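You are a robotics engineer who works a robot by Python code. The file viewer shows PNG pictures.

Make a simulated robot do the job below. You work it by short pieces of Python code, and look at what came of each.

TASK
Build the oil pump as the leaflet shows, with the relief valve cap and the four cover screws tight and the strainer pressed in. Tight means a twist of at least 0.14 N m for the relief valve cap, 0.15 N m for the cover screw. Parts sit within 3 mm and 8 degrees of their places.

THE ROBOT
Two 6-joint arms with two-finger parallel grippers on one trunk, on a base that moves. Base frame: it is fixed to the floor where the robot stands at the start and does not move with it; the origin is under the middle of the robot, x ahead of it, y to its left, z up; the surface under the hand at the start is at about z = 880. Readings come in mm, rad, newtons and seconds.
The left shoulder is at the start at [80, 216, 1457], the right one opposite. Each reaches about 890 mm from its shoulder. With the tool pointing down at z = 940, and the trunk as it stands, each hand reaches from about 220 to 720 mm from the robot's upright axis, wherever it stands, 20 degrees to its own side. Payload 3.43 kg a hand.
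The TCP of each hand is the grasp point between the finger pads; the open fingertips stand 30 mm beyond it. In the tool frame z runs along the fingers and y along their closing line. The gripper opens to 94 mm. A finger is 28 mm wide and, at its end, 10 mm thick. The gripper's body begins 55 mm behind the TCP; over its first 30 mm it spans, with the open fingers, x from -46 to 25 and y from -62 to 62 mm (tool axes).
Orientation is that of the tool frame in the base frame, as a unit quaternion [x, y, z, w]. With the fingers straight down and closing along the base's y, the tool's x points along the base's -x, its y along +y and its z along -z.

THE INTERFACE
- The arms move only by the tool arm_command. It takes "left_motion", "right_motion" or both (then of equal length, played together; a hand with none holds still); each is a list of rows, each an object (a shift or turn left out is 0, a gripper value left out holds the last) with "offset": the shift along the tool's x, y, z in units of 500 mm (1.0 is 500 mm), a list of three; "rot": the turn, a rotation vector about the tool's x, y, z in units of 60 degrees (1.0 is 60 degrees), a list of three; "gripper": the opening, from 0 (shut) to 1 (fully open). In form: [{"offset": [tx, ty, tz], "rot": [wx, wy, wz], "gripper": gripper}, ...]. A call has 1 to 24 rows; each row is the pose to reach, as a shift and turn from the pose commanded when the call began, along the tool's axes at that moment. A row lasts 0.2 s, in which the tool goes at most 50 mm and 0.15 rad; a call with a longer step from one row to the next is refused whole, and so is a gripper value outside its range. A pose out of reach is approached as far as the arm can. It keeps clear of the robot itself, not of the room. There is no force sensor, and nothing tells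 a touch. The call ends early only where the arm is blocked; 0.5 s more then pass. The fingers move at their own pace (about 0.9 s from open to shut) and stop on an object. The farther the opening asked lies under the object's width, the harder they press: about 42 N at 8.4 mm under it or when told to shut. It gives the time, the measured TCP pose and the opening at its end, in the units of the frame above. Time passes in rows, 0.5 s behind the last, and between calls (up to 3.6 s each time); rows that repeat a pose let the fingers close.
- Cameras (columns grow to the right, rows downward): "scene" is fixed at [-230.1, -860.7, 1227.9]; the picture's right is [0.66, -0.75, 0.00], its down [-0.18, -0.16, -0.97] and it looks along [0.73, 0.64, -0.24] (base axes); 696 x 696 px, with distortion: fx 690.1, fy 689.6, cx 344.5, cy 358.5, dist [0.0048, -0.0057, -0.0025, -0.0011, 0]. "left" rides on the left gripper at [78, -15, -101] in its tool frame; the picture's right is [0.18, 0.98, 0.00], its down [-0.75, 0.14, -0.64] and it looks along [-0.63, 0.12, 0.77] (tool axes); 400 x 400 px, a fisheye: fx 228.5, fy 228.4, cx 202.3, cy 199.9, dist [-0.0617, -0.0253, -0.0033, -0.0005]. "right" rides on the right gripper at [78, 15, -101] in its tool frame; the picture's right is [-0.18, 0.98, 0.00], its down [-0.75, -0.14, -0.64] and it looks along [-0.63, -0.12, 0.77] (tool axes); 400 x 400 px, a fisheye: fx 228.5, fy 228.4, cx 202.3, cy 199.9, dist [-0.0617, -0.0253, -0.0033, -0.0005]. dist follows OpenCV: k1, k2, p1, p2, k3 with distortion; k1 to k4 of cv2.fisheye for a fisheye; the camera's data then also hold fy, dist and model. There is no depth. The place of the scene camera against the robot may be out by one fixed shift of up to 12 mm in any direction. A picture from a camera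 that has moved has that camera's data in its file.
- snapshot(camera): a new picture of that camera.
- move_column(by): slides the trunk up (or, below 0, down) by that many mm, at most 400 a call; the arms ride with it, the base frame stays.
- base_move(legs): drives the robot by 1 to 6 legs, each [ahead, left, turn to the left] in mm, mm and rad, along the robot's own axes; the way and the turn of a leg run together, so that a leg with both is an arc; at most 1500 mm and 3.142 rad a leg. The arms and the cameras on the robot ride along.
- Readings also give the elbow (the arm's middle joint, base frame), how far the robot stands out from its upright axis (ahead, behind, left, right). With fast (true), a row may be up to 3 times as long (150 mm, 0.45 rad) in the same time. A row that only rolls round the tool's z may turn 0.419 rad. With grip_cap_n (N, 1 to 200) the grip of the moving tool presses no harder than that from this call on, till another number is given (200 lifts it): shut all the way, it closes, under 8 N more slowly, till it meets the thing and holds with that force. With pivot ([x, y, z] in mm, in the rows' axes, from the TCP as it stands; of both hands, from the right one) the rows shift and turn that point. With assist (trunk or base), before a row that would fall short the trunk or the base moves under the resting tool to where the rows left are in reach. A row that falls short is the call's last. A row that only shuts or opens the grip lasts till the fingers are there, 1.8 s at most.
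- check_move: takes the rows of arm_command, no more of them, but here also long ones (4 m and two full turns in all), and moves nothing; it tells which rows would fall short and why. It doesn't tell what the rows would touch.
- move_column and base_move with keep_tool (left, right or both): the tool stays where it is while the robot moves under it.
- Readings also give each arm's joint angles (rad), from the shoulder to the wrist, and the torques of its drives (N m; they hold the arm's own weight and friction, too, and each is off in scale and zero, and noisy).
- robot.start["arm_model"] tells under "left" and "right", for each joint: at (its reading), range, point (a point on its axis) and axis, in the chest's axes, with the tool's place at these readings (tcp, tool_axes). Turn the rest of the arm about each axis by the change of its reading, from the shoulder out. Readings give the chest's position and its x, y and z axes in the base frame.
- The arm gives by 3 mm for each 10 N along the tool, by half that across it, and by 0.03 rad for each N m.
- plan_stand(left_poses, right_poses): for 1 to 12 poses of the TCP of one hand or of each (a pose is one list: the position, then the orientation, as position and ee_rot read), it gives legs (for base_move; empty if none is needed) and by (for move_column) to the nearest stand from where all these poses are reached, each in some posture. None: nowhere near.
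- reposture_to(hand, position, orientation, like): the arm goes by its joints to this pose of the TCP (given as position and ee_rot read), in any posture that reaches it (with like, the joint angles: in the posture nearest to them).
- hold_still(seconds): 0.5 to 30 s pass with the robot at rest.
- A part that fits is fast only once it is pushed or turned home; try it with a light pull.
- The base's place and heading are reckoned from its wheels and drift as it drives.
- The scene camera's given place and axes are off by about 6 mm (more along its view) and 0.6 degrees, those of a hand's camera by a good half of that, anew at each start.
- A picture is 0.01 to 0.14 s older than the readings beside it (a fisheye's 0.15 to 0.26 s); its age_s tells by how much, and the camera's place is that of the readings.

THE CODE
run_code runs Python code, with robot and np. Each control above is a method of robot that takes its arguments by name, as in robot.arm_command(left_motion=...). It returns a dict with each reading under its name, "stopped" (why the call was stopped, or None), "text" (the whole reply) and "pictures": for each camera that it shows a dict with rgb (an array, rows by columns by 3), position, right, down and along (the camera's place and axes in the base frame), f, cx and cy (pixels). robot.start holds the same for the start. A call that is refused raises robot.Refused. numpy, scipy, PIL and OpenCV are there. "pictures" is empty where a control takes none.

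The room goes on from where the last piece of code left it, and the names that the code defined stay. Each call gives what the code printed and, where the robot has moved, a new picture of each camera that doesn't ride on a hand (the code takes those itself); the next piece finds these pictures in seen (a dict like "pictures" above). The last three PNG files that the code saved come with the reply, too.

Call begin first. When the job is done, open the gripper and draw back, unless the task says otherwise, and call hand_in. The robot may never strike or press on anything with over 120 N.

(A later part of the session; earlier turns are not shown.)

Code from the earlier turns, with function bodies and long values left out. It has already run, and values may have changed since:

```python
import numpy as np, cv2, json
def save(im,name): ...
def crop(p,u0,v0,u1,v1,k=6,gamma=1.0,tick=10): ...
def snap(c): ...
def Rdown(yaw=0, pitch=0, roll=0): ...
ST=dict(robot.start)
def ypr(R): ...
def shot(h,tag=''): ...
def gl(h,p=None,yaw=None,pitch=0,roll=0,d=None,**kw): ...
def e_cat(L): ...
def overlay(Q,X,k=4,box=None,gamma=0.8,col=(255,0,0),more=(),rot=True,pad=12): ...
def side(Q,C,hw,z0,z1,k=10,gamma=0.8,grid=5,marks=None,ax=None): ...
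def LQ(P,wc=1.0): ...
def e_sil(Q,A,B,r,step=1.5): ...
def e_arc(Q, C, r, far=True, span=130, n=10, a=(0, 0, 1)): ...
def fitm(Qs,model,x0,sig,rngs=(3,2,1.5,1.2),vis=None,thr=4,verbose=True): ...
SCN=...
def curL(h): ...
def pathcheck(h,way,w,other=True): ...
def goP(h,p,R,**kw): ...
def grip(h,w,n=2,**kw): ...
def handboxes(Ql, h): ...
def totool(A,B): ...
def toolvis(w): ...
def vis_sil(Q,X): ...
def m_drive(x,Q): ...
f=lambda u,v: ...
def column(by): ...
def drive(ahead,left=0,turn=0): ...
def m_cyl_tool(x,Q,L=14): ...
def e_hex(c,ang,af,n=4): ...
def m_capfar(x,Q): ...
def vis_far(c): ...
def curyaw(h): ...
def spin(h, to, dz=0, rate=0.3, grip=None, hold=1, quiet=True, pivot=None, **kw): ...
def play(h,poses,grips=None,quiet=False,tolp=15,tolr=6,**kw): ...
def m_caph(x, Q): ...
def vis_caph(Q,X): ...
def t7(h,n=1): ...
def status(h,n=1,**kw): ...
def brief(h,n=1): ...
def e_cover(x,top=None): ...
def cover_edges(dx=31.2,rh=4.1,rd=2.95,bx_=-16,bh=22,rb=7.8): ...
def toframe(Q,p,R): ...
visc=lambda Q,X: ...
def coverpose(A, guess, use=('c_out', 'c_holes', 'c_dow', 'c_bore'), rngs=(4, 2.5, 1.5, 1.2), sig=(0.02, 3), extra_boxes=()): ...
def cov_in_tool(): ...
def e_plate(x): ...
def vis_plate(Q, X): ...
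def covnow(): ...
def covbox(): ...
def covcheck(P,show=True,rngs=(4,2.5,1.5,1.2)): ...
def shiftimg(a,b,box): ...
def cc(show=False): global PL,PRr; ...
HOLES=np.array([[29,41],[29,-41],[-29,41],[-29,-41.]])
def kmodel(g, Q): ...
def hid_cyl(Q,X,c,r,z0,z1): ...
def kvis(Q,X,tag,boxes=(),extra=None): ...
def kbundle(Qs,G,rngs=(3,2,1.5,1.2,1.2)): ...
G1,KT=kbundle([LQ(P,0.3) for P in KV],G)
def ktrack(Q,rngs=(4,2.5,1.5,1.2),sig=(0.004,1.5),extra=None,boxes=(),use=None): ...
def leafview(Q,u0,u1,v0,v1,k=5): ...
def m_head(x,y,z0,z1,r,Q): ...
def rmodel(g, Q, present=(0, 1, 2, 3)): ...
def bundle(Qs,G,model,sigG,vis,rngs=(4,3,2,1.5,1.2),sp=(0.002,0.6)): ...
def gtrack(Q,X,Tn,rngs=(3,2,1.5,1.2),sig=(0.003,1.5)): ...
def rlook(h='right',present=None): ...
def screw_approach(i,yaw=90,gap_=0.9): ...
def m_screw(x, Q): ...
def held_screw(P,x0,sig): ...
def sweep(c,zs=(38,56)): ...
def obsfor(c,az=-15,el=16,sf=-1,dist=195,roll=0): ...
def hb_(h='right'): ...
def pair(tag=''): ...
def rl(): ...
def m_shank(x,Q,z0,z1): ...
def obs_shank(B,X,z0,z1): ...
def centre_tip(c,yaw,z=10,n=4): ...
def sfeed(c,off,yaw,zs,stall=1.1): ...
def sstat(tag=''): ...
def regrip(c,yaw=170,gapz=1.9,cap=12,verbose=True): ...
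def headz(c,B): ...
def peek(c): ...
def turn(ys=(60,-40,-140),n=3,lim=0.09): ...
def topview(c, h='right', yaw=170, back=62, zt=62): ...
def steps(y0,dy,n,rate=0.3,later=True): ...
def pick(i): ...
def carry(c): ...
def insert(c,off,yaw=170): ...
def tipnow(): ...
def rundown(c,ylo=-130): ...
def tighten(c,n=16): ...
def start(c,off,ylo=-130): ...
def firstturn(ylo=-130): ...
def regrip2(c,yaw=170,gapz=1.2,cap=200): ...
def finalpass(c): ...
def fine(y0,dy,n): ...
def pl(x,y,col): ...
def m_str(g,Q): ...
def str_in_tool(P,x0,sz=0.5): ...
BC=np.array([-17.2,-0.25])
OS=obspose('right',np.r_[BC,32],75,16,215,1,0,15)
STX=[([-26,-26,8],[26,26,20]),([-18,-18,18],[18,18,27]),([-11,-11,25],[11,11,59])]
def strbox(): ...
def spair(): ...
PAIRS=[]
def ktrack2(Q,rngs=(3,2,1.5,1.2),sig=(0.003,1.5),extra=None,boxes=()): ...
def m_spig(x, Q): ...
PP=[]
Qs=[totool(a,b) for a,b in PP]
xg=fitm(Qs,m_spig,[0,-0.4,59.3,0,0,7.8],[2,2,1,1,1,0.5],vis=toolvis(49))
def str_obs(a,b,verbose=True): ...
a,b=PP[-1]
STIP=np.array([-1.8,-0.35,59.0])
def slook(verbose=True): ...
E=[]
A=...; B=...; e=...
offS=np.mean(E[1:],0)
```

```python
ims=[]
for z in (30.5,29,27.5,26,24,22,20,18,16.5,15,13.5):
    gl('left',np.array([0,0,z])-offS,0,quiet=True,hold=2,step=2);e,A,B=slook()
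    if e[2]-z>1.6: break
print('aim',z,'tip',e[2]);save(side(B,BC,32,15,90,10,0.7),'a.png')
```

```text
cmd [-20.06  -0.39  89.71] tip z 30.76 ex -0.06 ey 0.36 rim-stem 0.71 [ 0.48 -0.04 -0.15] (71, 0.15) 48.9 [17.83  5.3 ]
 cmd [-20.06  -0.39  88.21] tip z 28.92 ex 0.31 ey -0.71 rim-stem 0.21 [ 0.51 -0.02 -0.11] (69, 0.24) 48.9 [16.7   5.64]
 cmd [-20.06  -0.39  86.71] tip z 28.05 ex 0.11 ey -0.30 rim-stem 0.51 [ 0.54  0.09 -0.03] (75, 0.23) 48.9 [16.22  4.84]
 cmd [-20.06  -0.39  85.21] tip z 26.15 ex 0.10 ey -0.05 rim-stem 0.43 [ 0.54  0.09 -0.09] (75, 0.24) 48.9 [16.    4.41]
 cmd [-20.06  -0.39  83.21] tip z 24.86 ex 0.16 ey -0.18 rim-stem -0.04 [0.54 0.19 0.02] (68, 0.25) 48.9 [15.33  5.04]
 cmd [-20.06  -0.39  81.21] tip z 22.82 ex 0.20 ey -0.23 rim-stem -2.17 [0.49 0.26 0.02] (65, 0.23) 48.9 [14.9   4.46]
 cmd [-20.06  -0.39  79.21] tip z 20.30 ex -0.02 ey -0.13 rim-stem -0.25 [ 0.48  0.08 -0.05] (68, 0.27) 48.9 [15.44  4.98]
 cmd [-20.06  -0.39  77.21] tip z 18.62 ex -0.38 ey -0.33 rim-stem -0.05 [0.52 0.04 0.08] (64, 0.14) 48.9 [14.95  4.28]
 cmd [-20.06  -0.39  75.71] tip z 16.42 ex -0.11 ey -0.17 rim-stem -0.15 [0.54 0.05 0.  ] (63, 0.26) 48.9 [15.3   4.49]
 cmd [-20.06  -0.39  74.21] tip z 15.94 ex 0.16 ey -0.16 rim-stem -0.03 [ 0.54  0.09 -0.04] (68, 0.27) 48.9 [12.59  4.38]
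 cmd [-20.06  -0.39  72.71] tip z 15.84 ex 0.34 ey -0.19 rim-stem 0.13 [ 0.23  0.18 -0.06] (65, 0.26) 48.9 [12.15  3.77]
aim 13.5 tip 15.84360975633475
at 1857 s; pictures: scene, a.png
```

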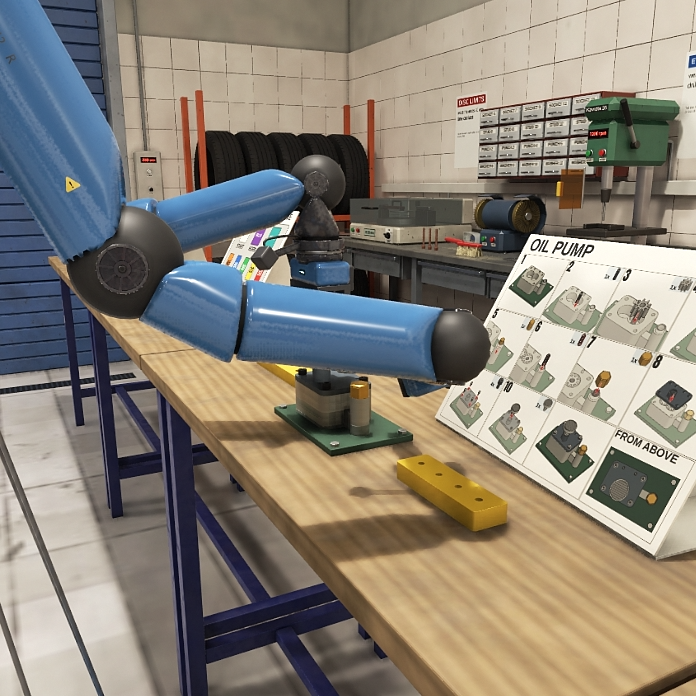

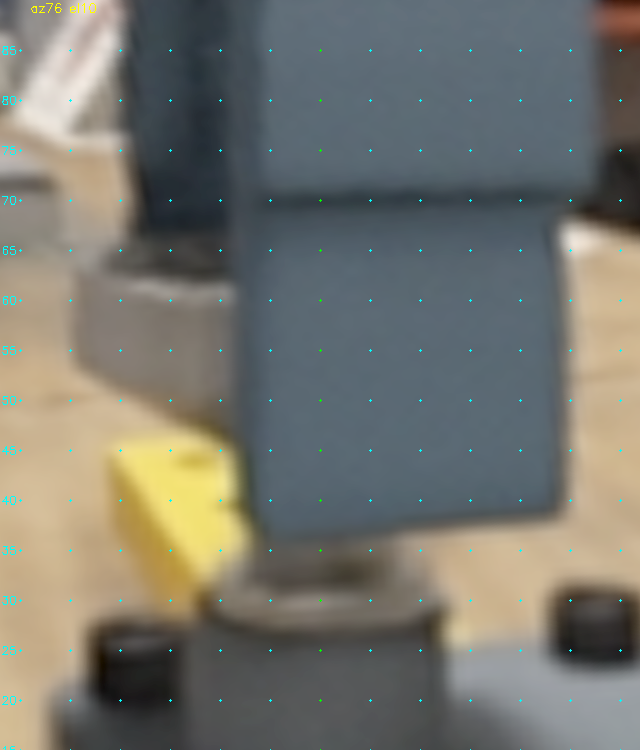

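```python
grip('left',0,4,grip_cap_n=40,quiet=True)
for z in (12,10,8):
    gl('left',np.array([0,0,z])-offS,0,quiet=True,hold=3,step=2);e,A,B=slook()
gl('left',np.array([0,0,15.3])-offS,0,quiet=True,hold=2,step=3);grip('left',66,4,quiet=True)
gl('left',[BC[0]-0.7,BC[1]-0.3,110],0,quiet=True,hold=1,step=10)
grip('left',10,6,quiet=True)
def sv():
    return ktrack2(LQ(shot('right','str'),0.3),boxes=handboxes(None,'left')+[([-44,-27,30],[10,27,67])])
B0=sv();ims=[side(B0,BC,32,15,90,8,0.7)]
def topz(B):
    return fitm([B],lambda x,Q:e_cat([e_arc(Q,[x[0],x[1],x[2]-0.3],24.7,True,150,20),e_sil(Q,[x[0],x[1],x[2]-1.5],[x[0],x[1],x[2]-7],24.9,4)]),[*BC,65],[0.5,0.3,1.5],verbose=False)
print('top',topz(B0))
for z in (99,97,95,92,89,86,83,80):
    gl('left',[BC[0]-0.7,BC[1]-0.3,z],0,quiet=True,hold=3,step=3);A=ktrack2(LQ(shot('left','str'),0.3),boxes=handboxes(None,'right')+[([-44,-27,30],[10,27,67])])
    print(z,A['tp'],A['fit'],np.array(ST['left_joint torques'])[[1,3]])
ims.append(side(sv(),BC,32,15,90,8,0.7))
gl('left',[BC[0]-0.7,BC[1]-0.3,112],0,quiet=True,hold=2,step=5);B1=sv();print('top',topz(B1));ims.append(side(B1,BC,32,15,90,8,0.7))
save(np.hstack(ims),'a.png')
```

```text
cmd [-20.06  -0.39  71.21] tip z 15.86 ex 0.68 ey -0.15 rim-stem -0.23 [ 0.27  0.35 -0.06] (61, 0.3) 48.3 [10.35  2.84]
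 cmd [-20.06  -0.39  69.21] tip z 15.90 ex 0.27 ey -0.18 rim-stem -0.12 [ 0.28  0.4  -0.03] (70, 0.29) 48.3 [8.38 2.05]
 cmd [-20.06  -0.39  67.21] tip z 15.81 ex 0.60 ey -0.14 rim-stem -0.18 [ 0.29  0.37 -0.04] (68, 0.29) 48.3 [7.22 0.76]
top [-16.83  -0.3   64.19]
99 [-18.1   -0.2   98.83] (113, 0.21) [17.53  4.92]
97 [-17.59  -0.56  97.42] (112, 0.14) [16.65  5.06]
95 [-17.39  -0.58  94.85] (111, 0.28) [17.27  5.28]
92 [-17.66  -0.45  94.52] (107, 0.22) [12.97  3.29]
89 [-17.79  -0.4   94.52] (103, 0.24) [10.27  2.22]
86 [-17.8   -0.42  94.56] (105, 0.22) [9.21 1.07]
83 [-17.8   -0.41  94.54] (104, 0.24) [ 6.69 -0.01]
80 [-17.8   -0.34  94.54] (103, 0.23) [ 2.66 -1.6 ]
top [-16.88  -0.23  64.05]
at 1877 s; pictures: scene, a.png
```

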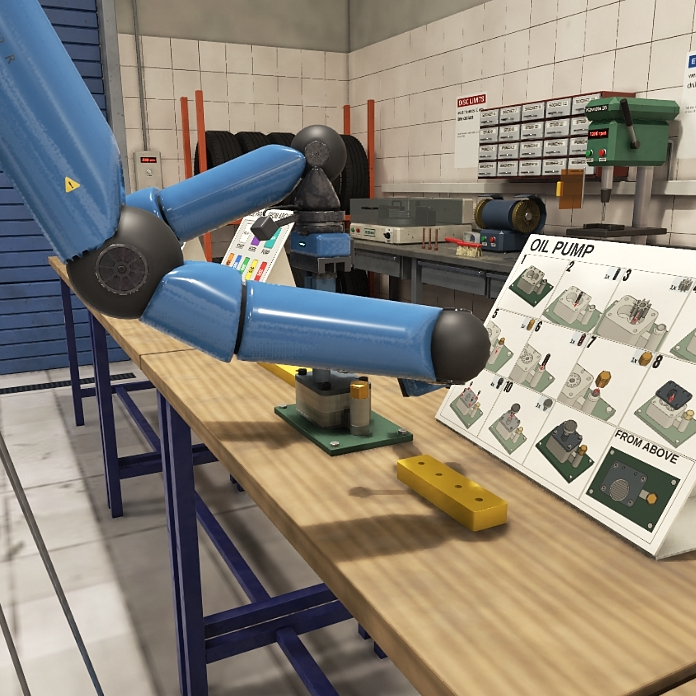

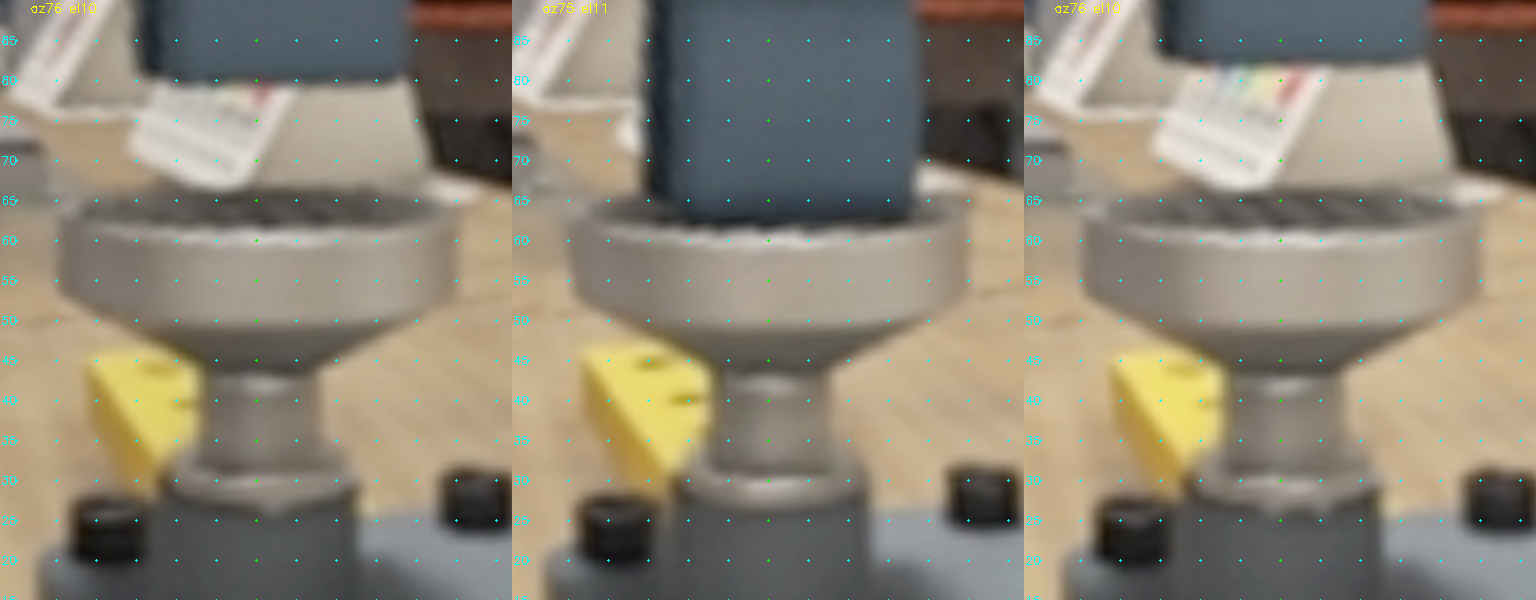

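```python
grip('left',66,5,quiet=True)
gl('left',[BC[0]-0.6,BC[1]-0.2,76],0,quiet=True,hold=2,step=8);e,A,B=slook();print(A['tp'])
grip('left',0,7,grip_cap_n=22,quiet=True);e,A,B=slook();z0=A['tp'][2];zc=curL('left')[0][2]
for dz in (1.5,1.5):
    gl('left',d=[0,0,dz],quiet=True,hold=3,step=2);e,A,B=slook();print('  cmd +%.1f moved %.2f'%(curL('left')[0][2]-zc,A['tp'][2]-z0))
im=side(B,BC,32,15,90,8,0.7)
gl('left',[*curL('left')[0][:2],zc-4],0,quiet=True,hold=3,step=2);e,A,B=slook()
gl('left',[*curL('left')[0][:2],zc],0,quiet=True,hold=1,step=2);grip('left',70,5,quiet=True)
gl('left',[BC[0]-0.6,BC[1]-0.2,125],0,quiet=True,hold=2,step=10);B1=sv();print('top',topz(B1))
save(np.hstack([im,side(B1,BC,32,15,90,8,0.7)]),'a.png')
```

```text
cmd [-17.8   -0.45  76.  ] tip z 15.98 ex 0.83 ey -0.52 rim-stem -0.17 [ 0.29 -0.23  0.23] (75, 0.24) 65.8 [16.74  5.23]
[-17.3   -0.66  74.99]
 cmd [-17.8   -0.45  76.  ] tip z 16.47 ex 0.94 ey 0.09 rim-stem 0.18 [0.26 0.23 0.15] (72, 0.26) 48.7 [16.81  5.49]
 cmd [-17.8   -0.45  77.5 ] tip z 16.49 ex 0.65 ey 0.05 rim-stem 0.34 [0.27 0.21 0.16] (72, 0.27) 48.7 [20.54  6.31]
  cmd +1.5 moved 0.02
 cmd [-17.8   -0.45  79.  ] tip z 16.43 ex 0.68 ey 0.05 rim-stem 0.32 [0.28 0.16 0.16] (69, 0.27) 48.7 [22.28  6.76]
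  cmd +3.0 moved -0.04
 cmd [-17.8   -0.45  72.  ] tip z 16.43 ex 2.45 ey 0.07 rim-stem -1.25 [0.26 0.28 0.14] (73, 0.27) 48.7 [14.68  4.31]
top [-16.9   -0.26  64.19]
at 1891 s; pictures: scene, a.png
```

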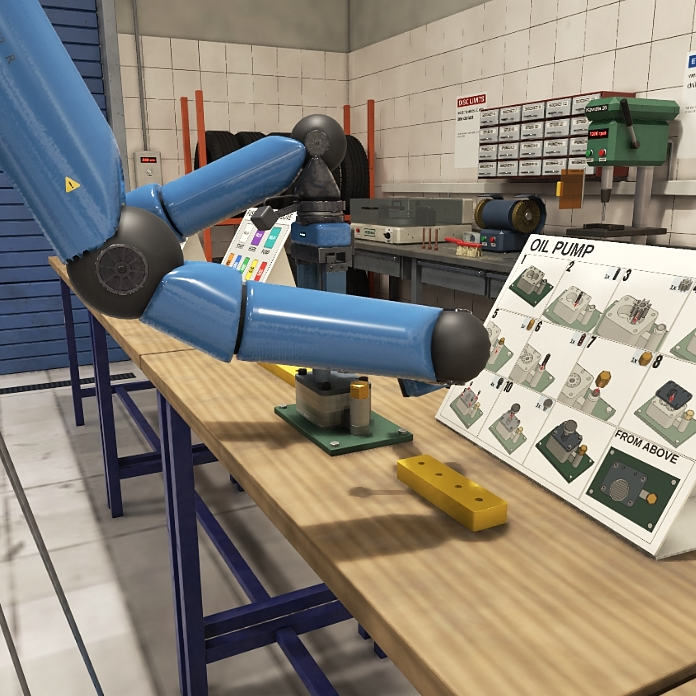

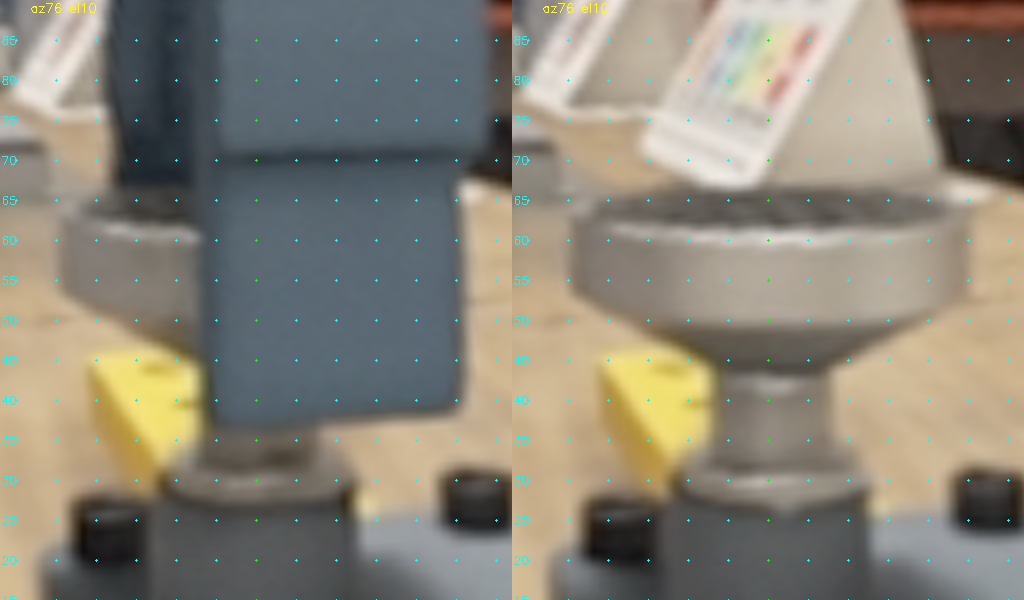

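```python
SCN['strainer']=([-43,-26,30],[9,26,66])
p,R=OS
pathcheck('right',[(p+[-10,-50,70],R),([-70,-280,160],Rdown(0,25))],0)
goP('right',p+[-10,-50,70],R,quiet=True,hold=0,step=20);gl('right',[-70,-280,160],0,25,quiet=True,grip=None)
grip('right',94,5,quiet=True,grip_cap_n=200)
grip('left',94,4,quiet=True,grip_cap_n=200)
FV=[]
for pp,yaw in (([30,-15,135],0),([0,-40,135],-90)):
    gl('left',pp,curyaw('left'),quiet=True,hold=0,step=20);spin('left',yaw,hold=2);FV.append(shot('left','final'))
spin('left',0);gl('left',[-70,230,170],0,25,hold=2)
S=snap('scene');S0=robot.start['pictures']['scene']
save(np.hstack([crop(P,100,20,320,240,3,0.7,0)[::-1,::-1] for P in FV]),'a.png')
save(np.vstack([crop(S0,130,230,696,570,2,1,0),crop(S,130,230,696,570,2,1,0)]),'b.png')
save(np.hstack([crop(S,265,325,425,465,5,0.85,0),crop(S,525,405,685,545,5,0.85,0)]),'c.png');print(ST['left_width'],ST['right_width'])
```

```text
path right joint margin 0.2 gap to other 64.7 {} q end [ 0.26 -0.01  0.    2.23  0.11 -1.79 -0.21]
left t=1906.8 cmdL=[-70. 230. 170.] ypr=[ 0. 25. -0.] err=[ 0.92  0.48 -1.11] rerr=[-0.16  0.22 -0.02] w=93.6 q=[ 0.01 -0.02  2.27  0.01 -1.82 -0.  ] 
93.6 94.2
at 1907 s; pictures: scene, a.png, b.png, c.png
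```

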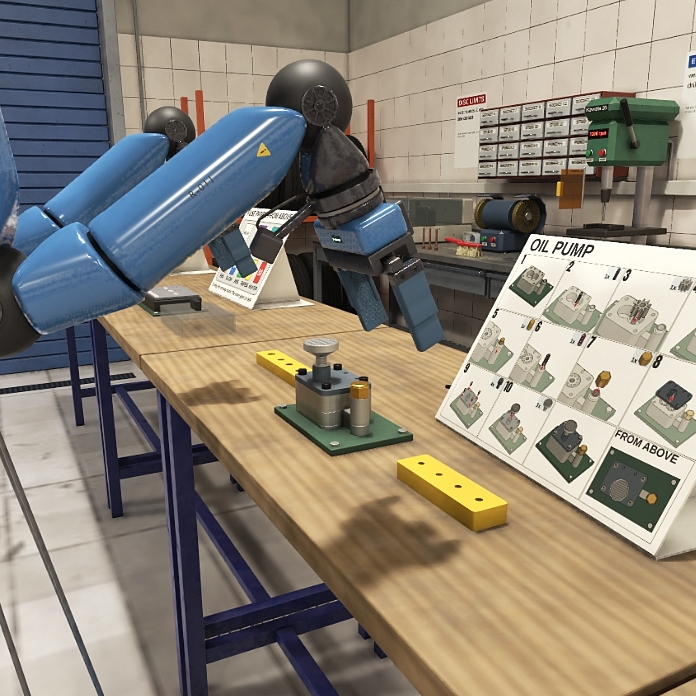

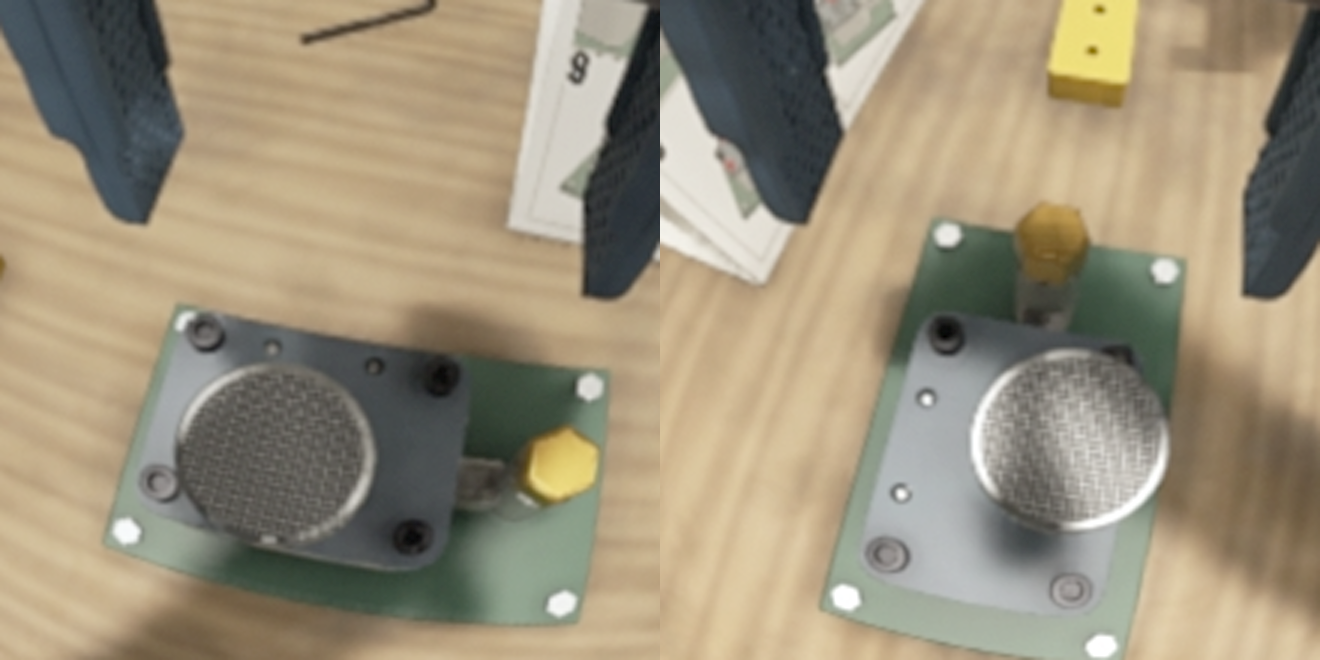

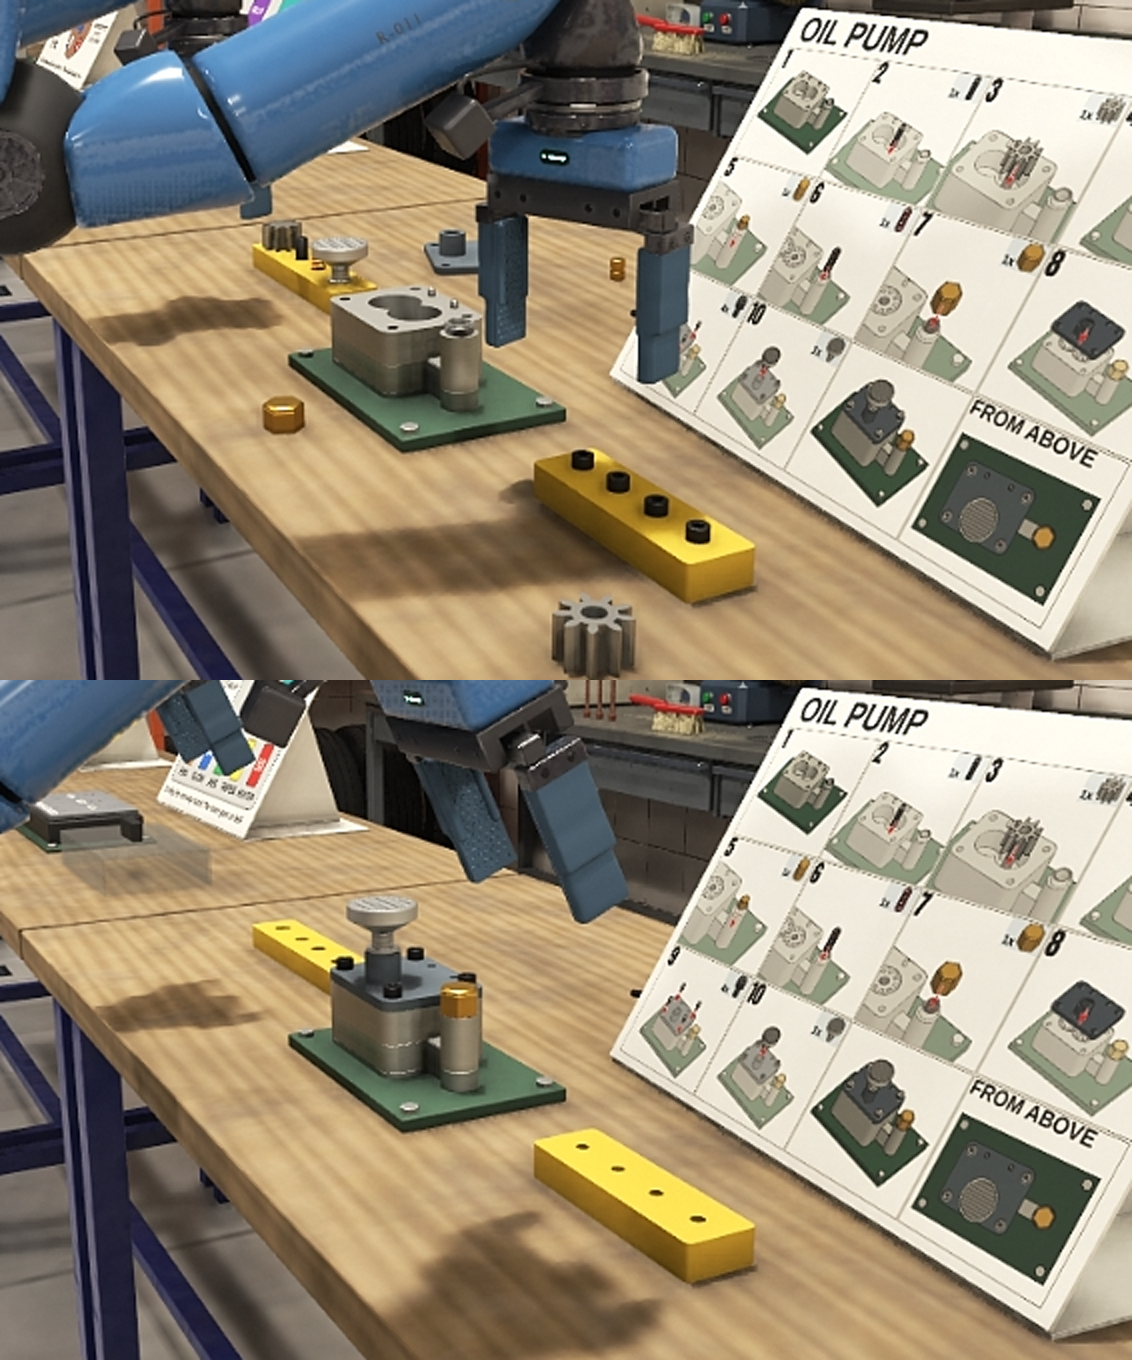

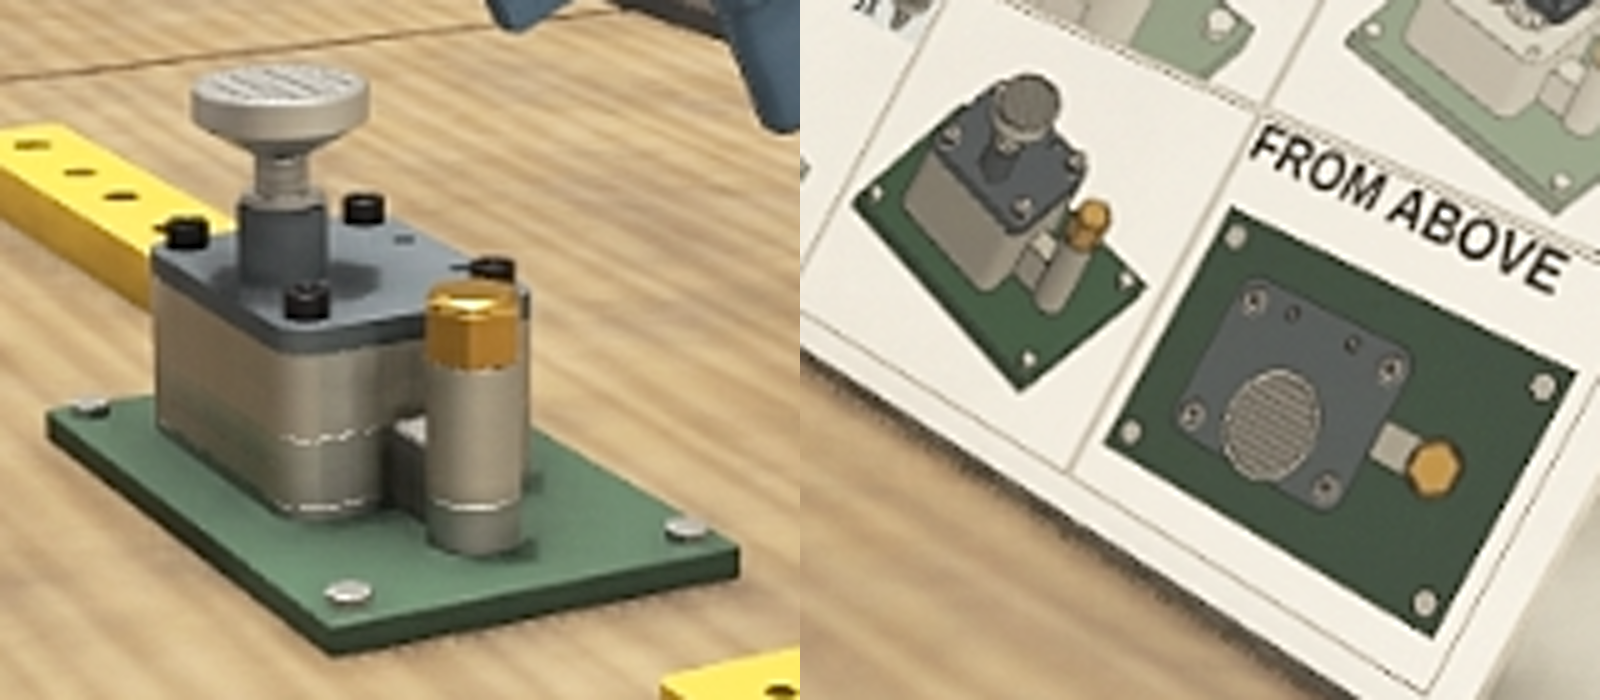

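Request:
hand_in()

```text
Handed in.
```

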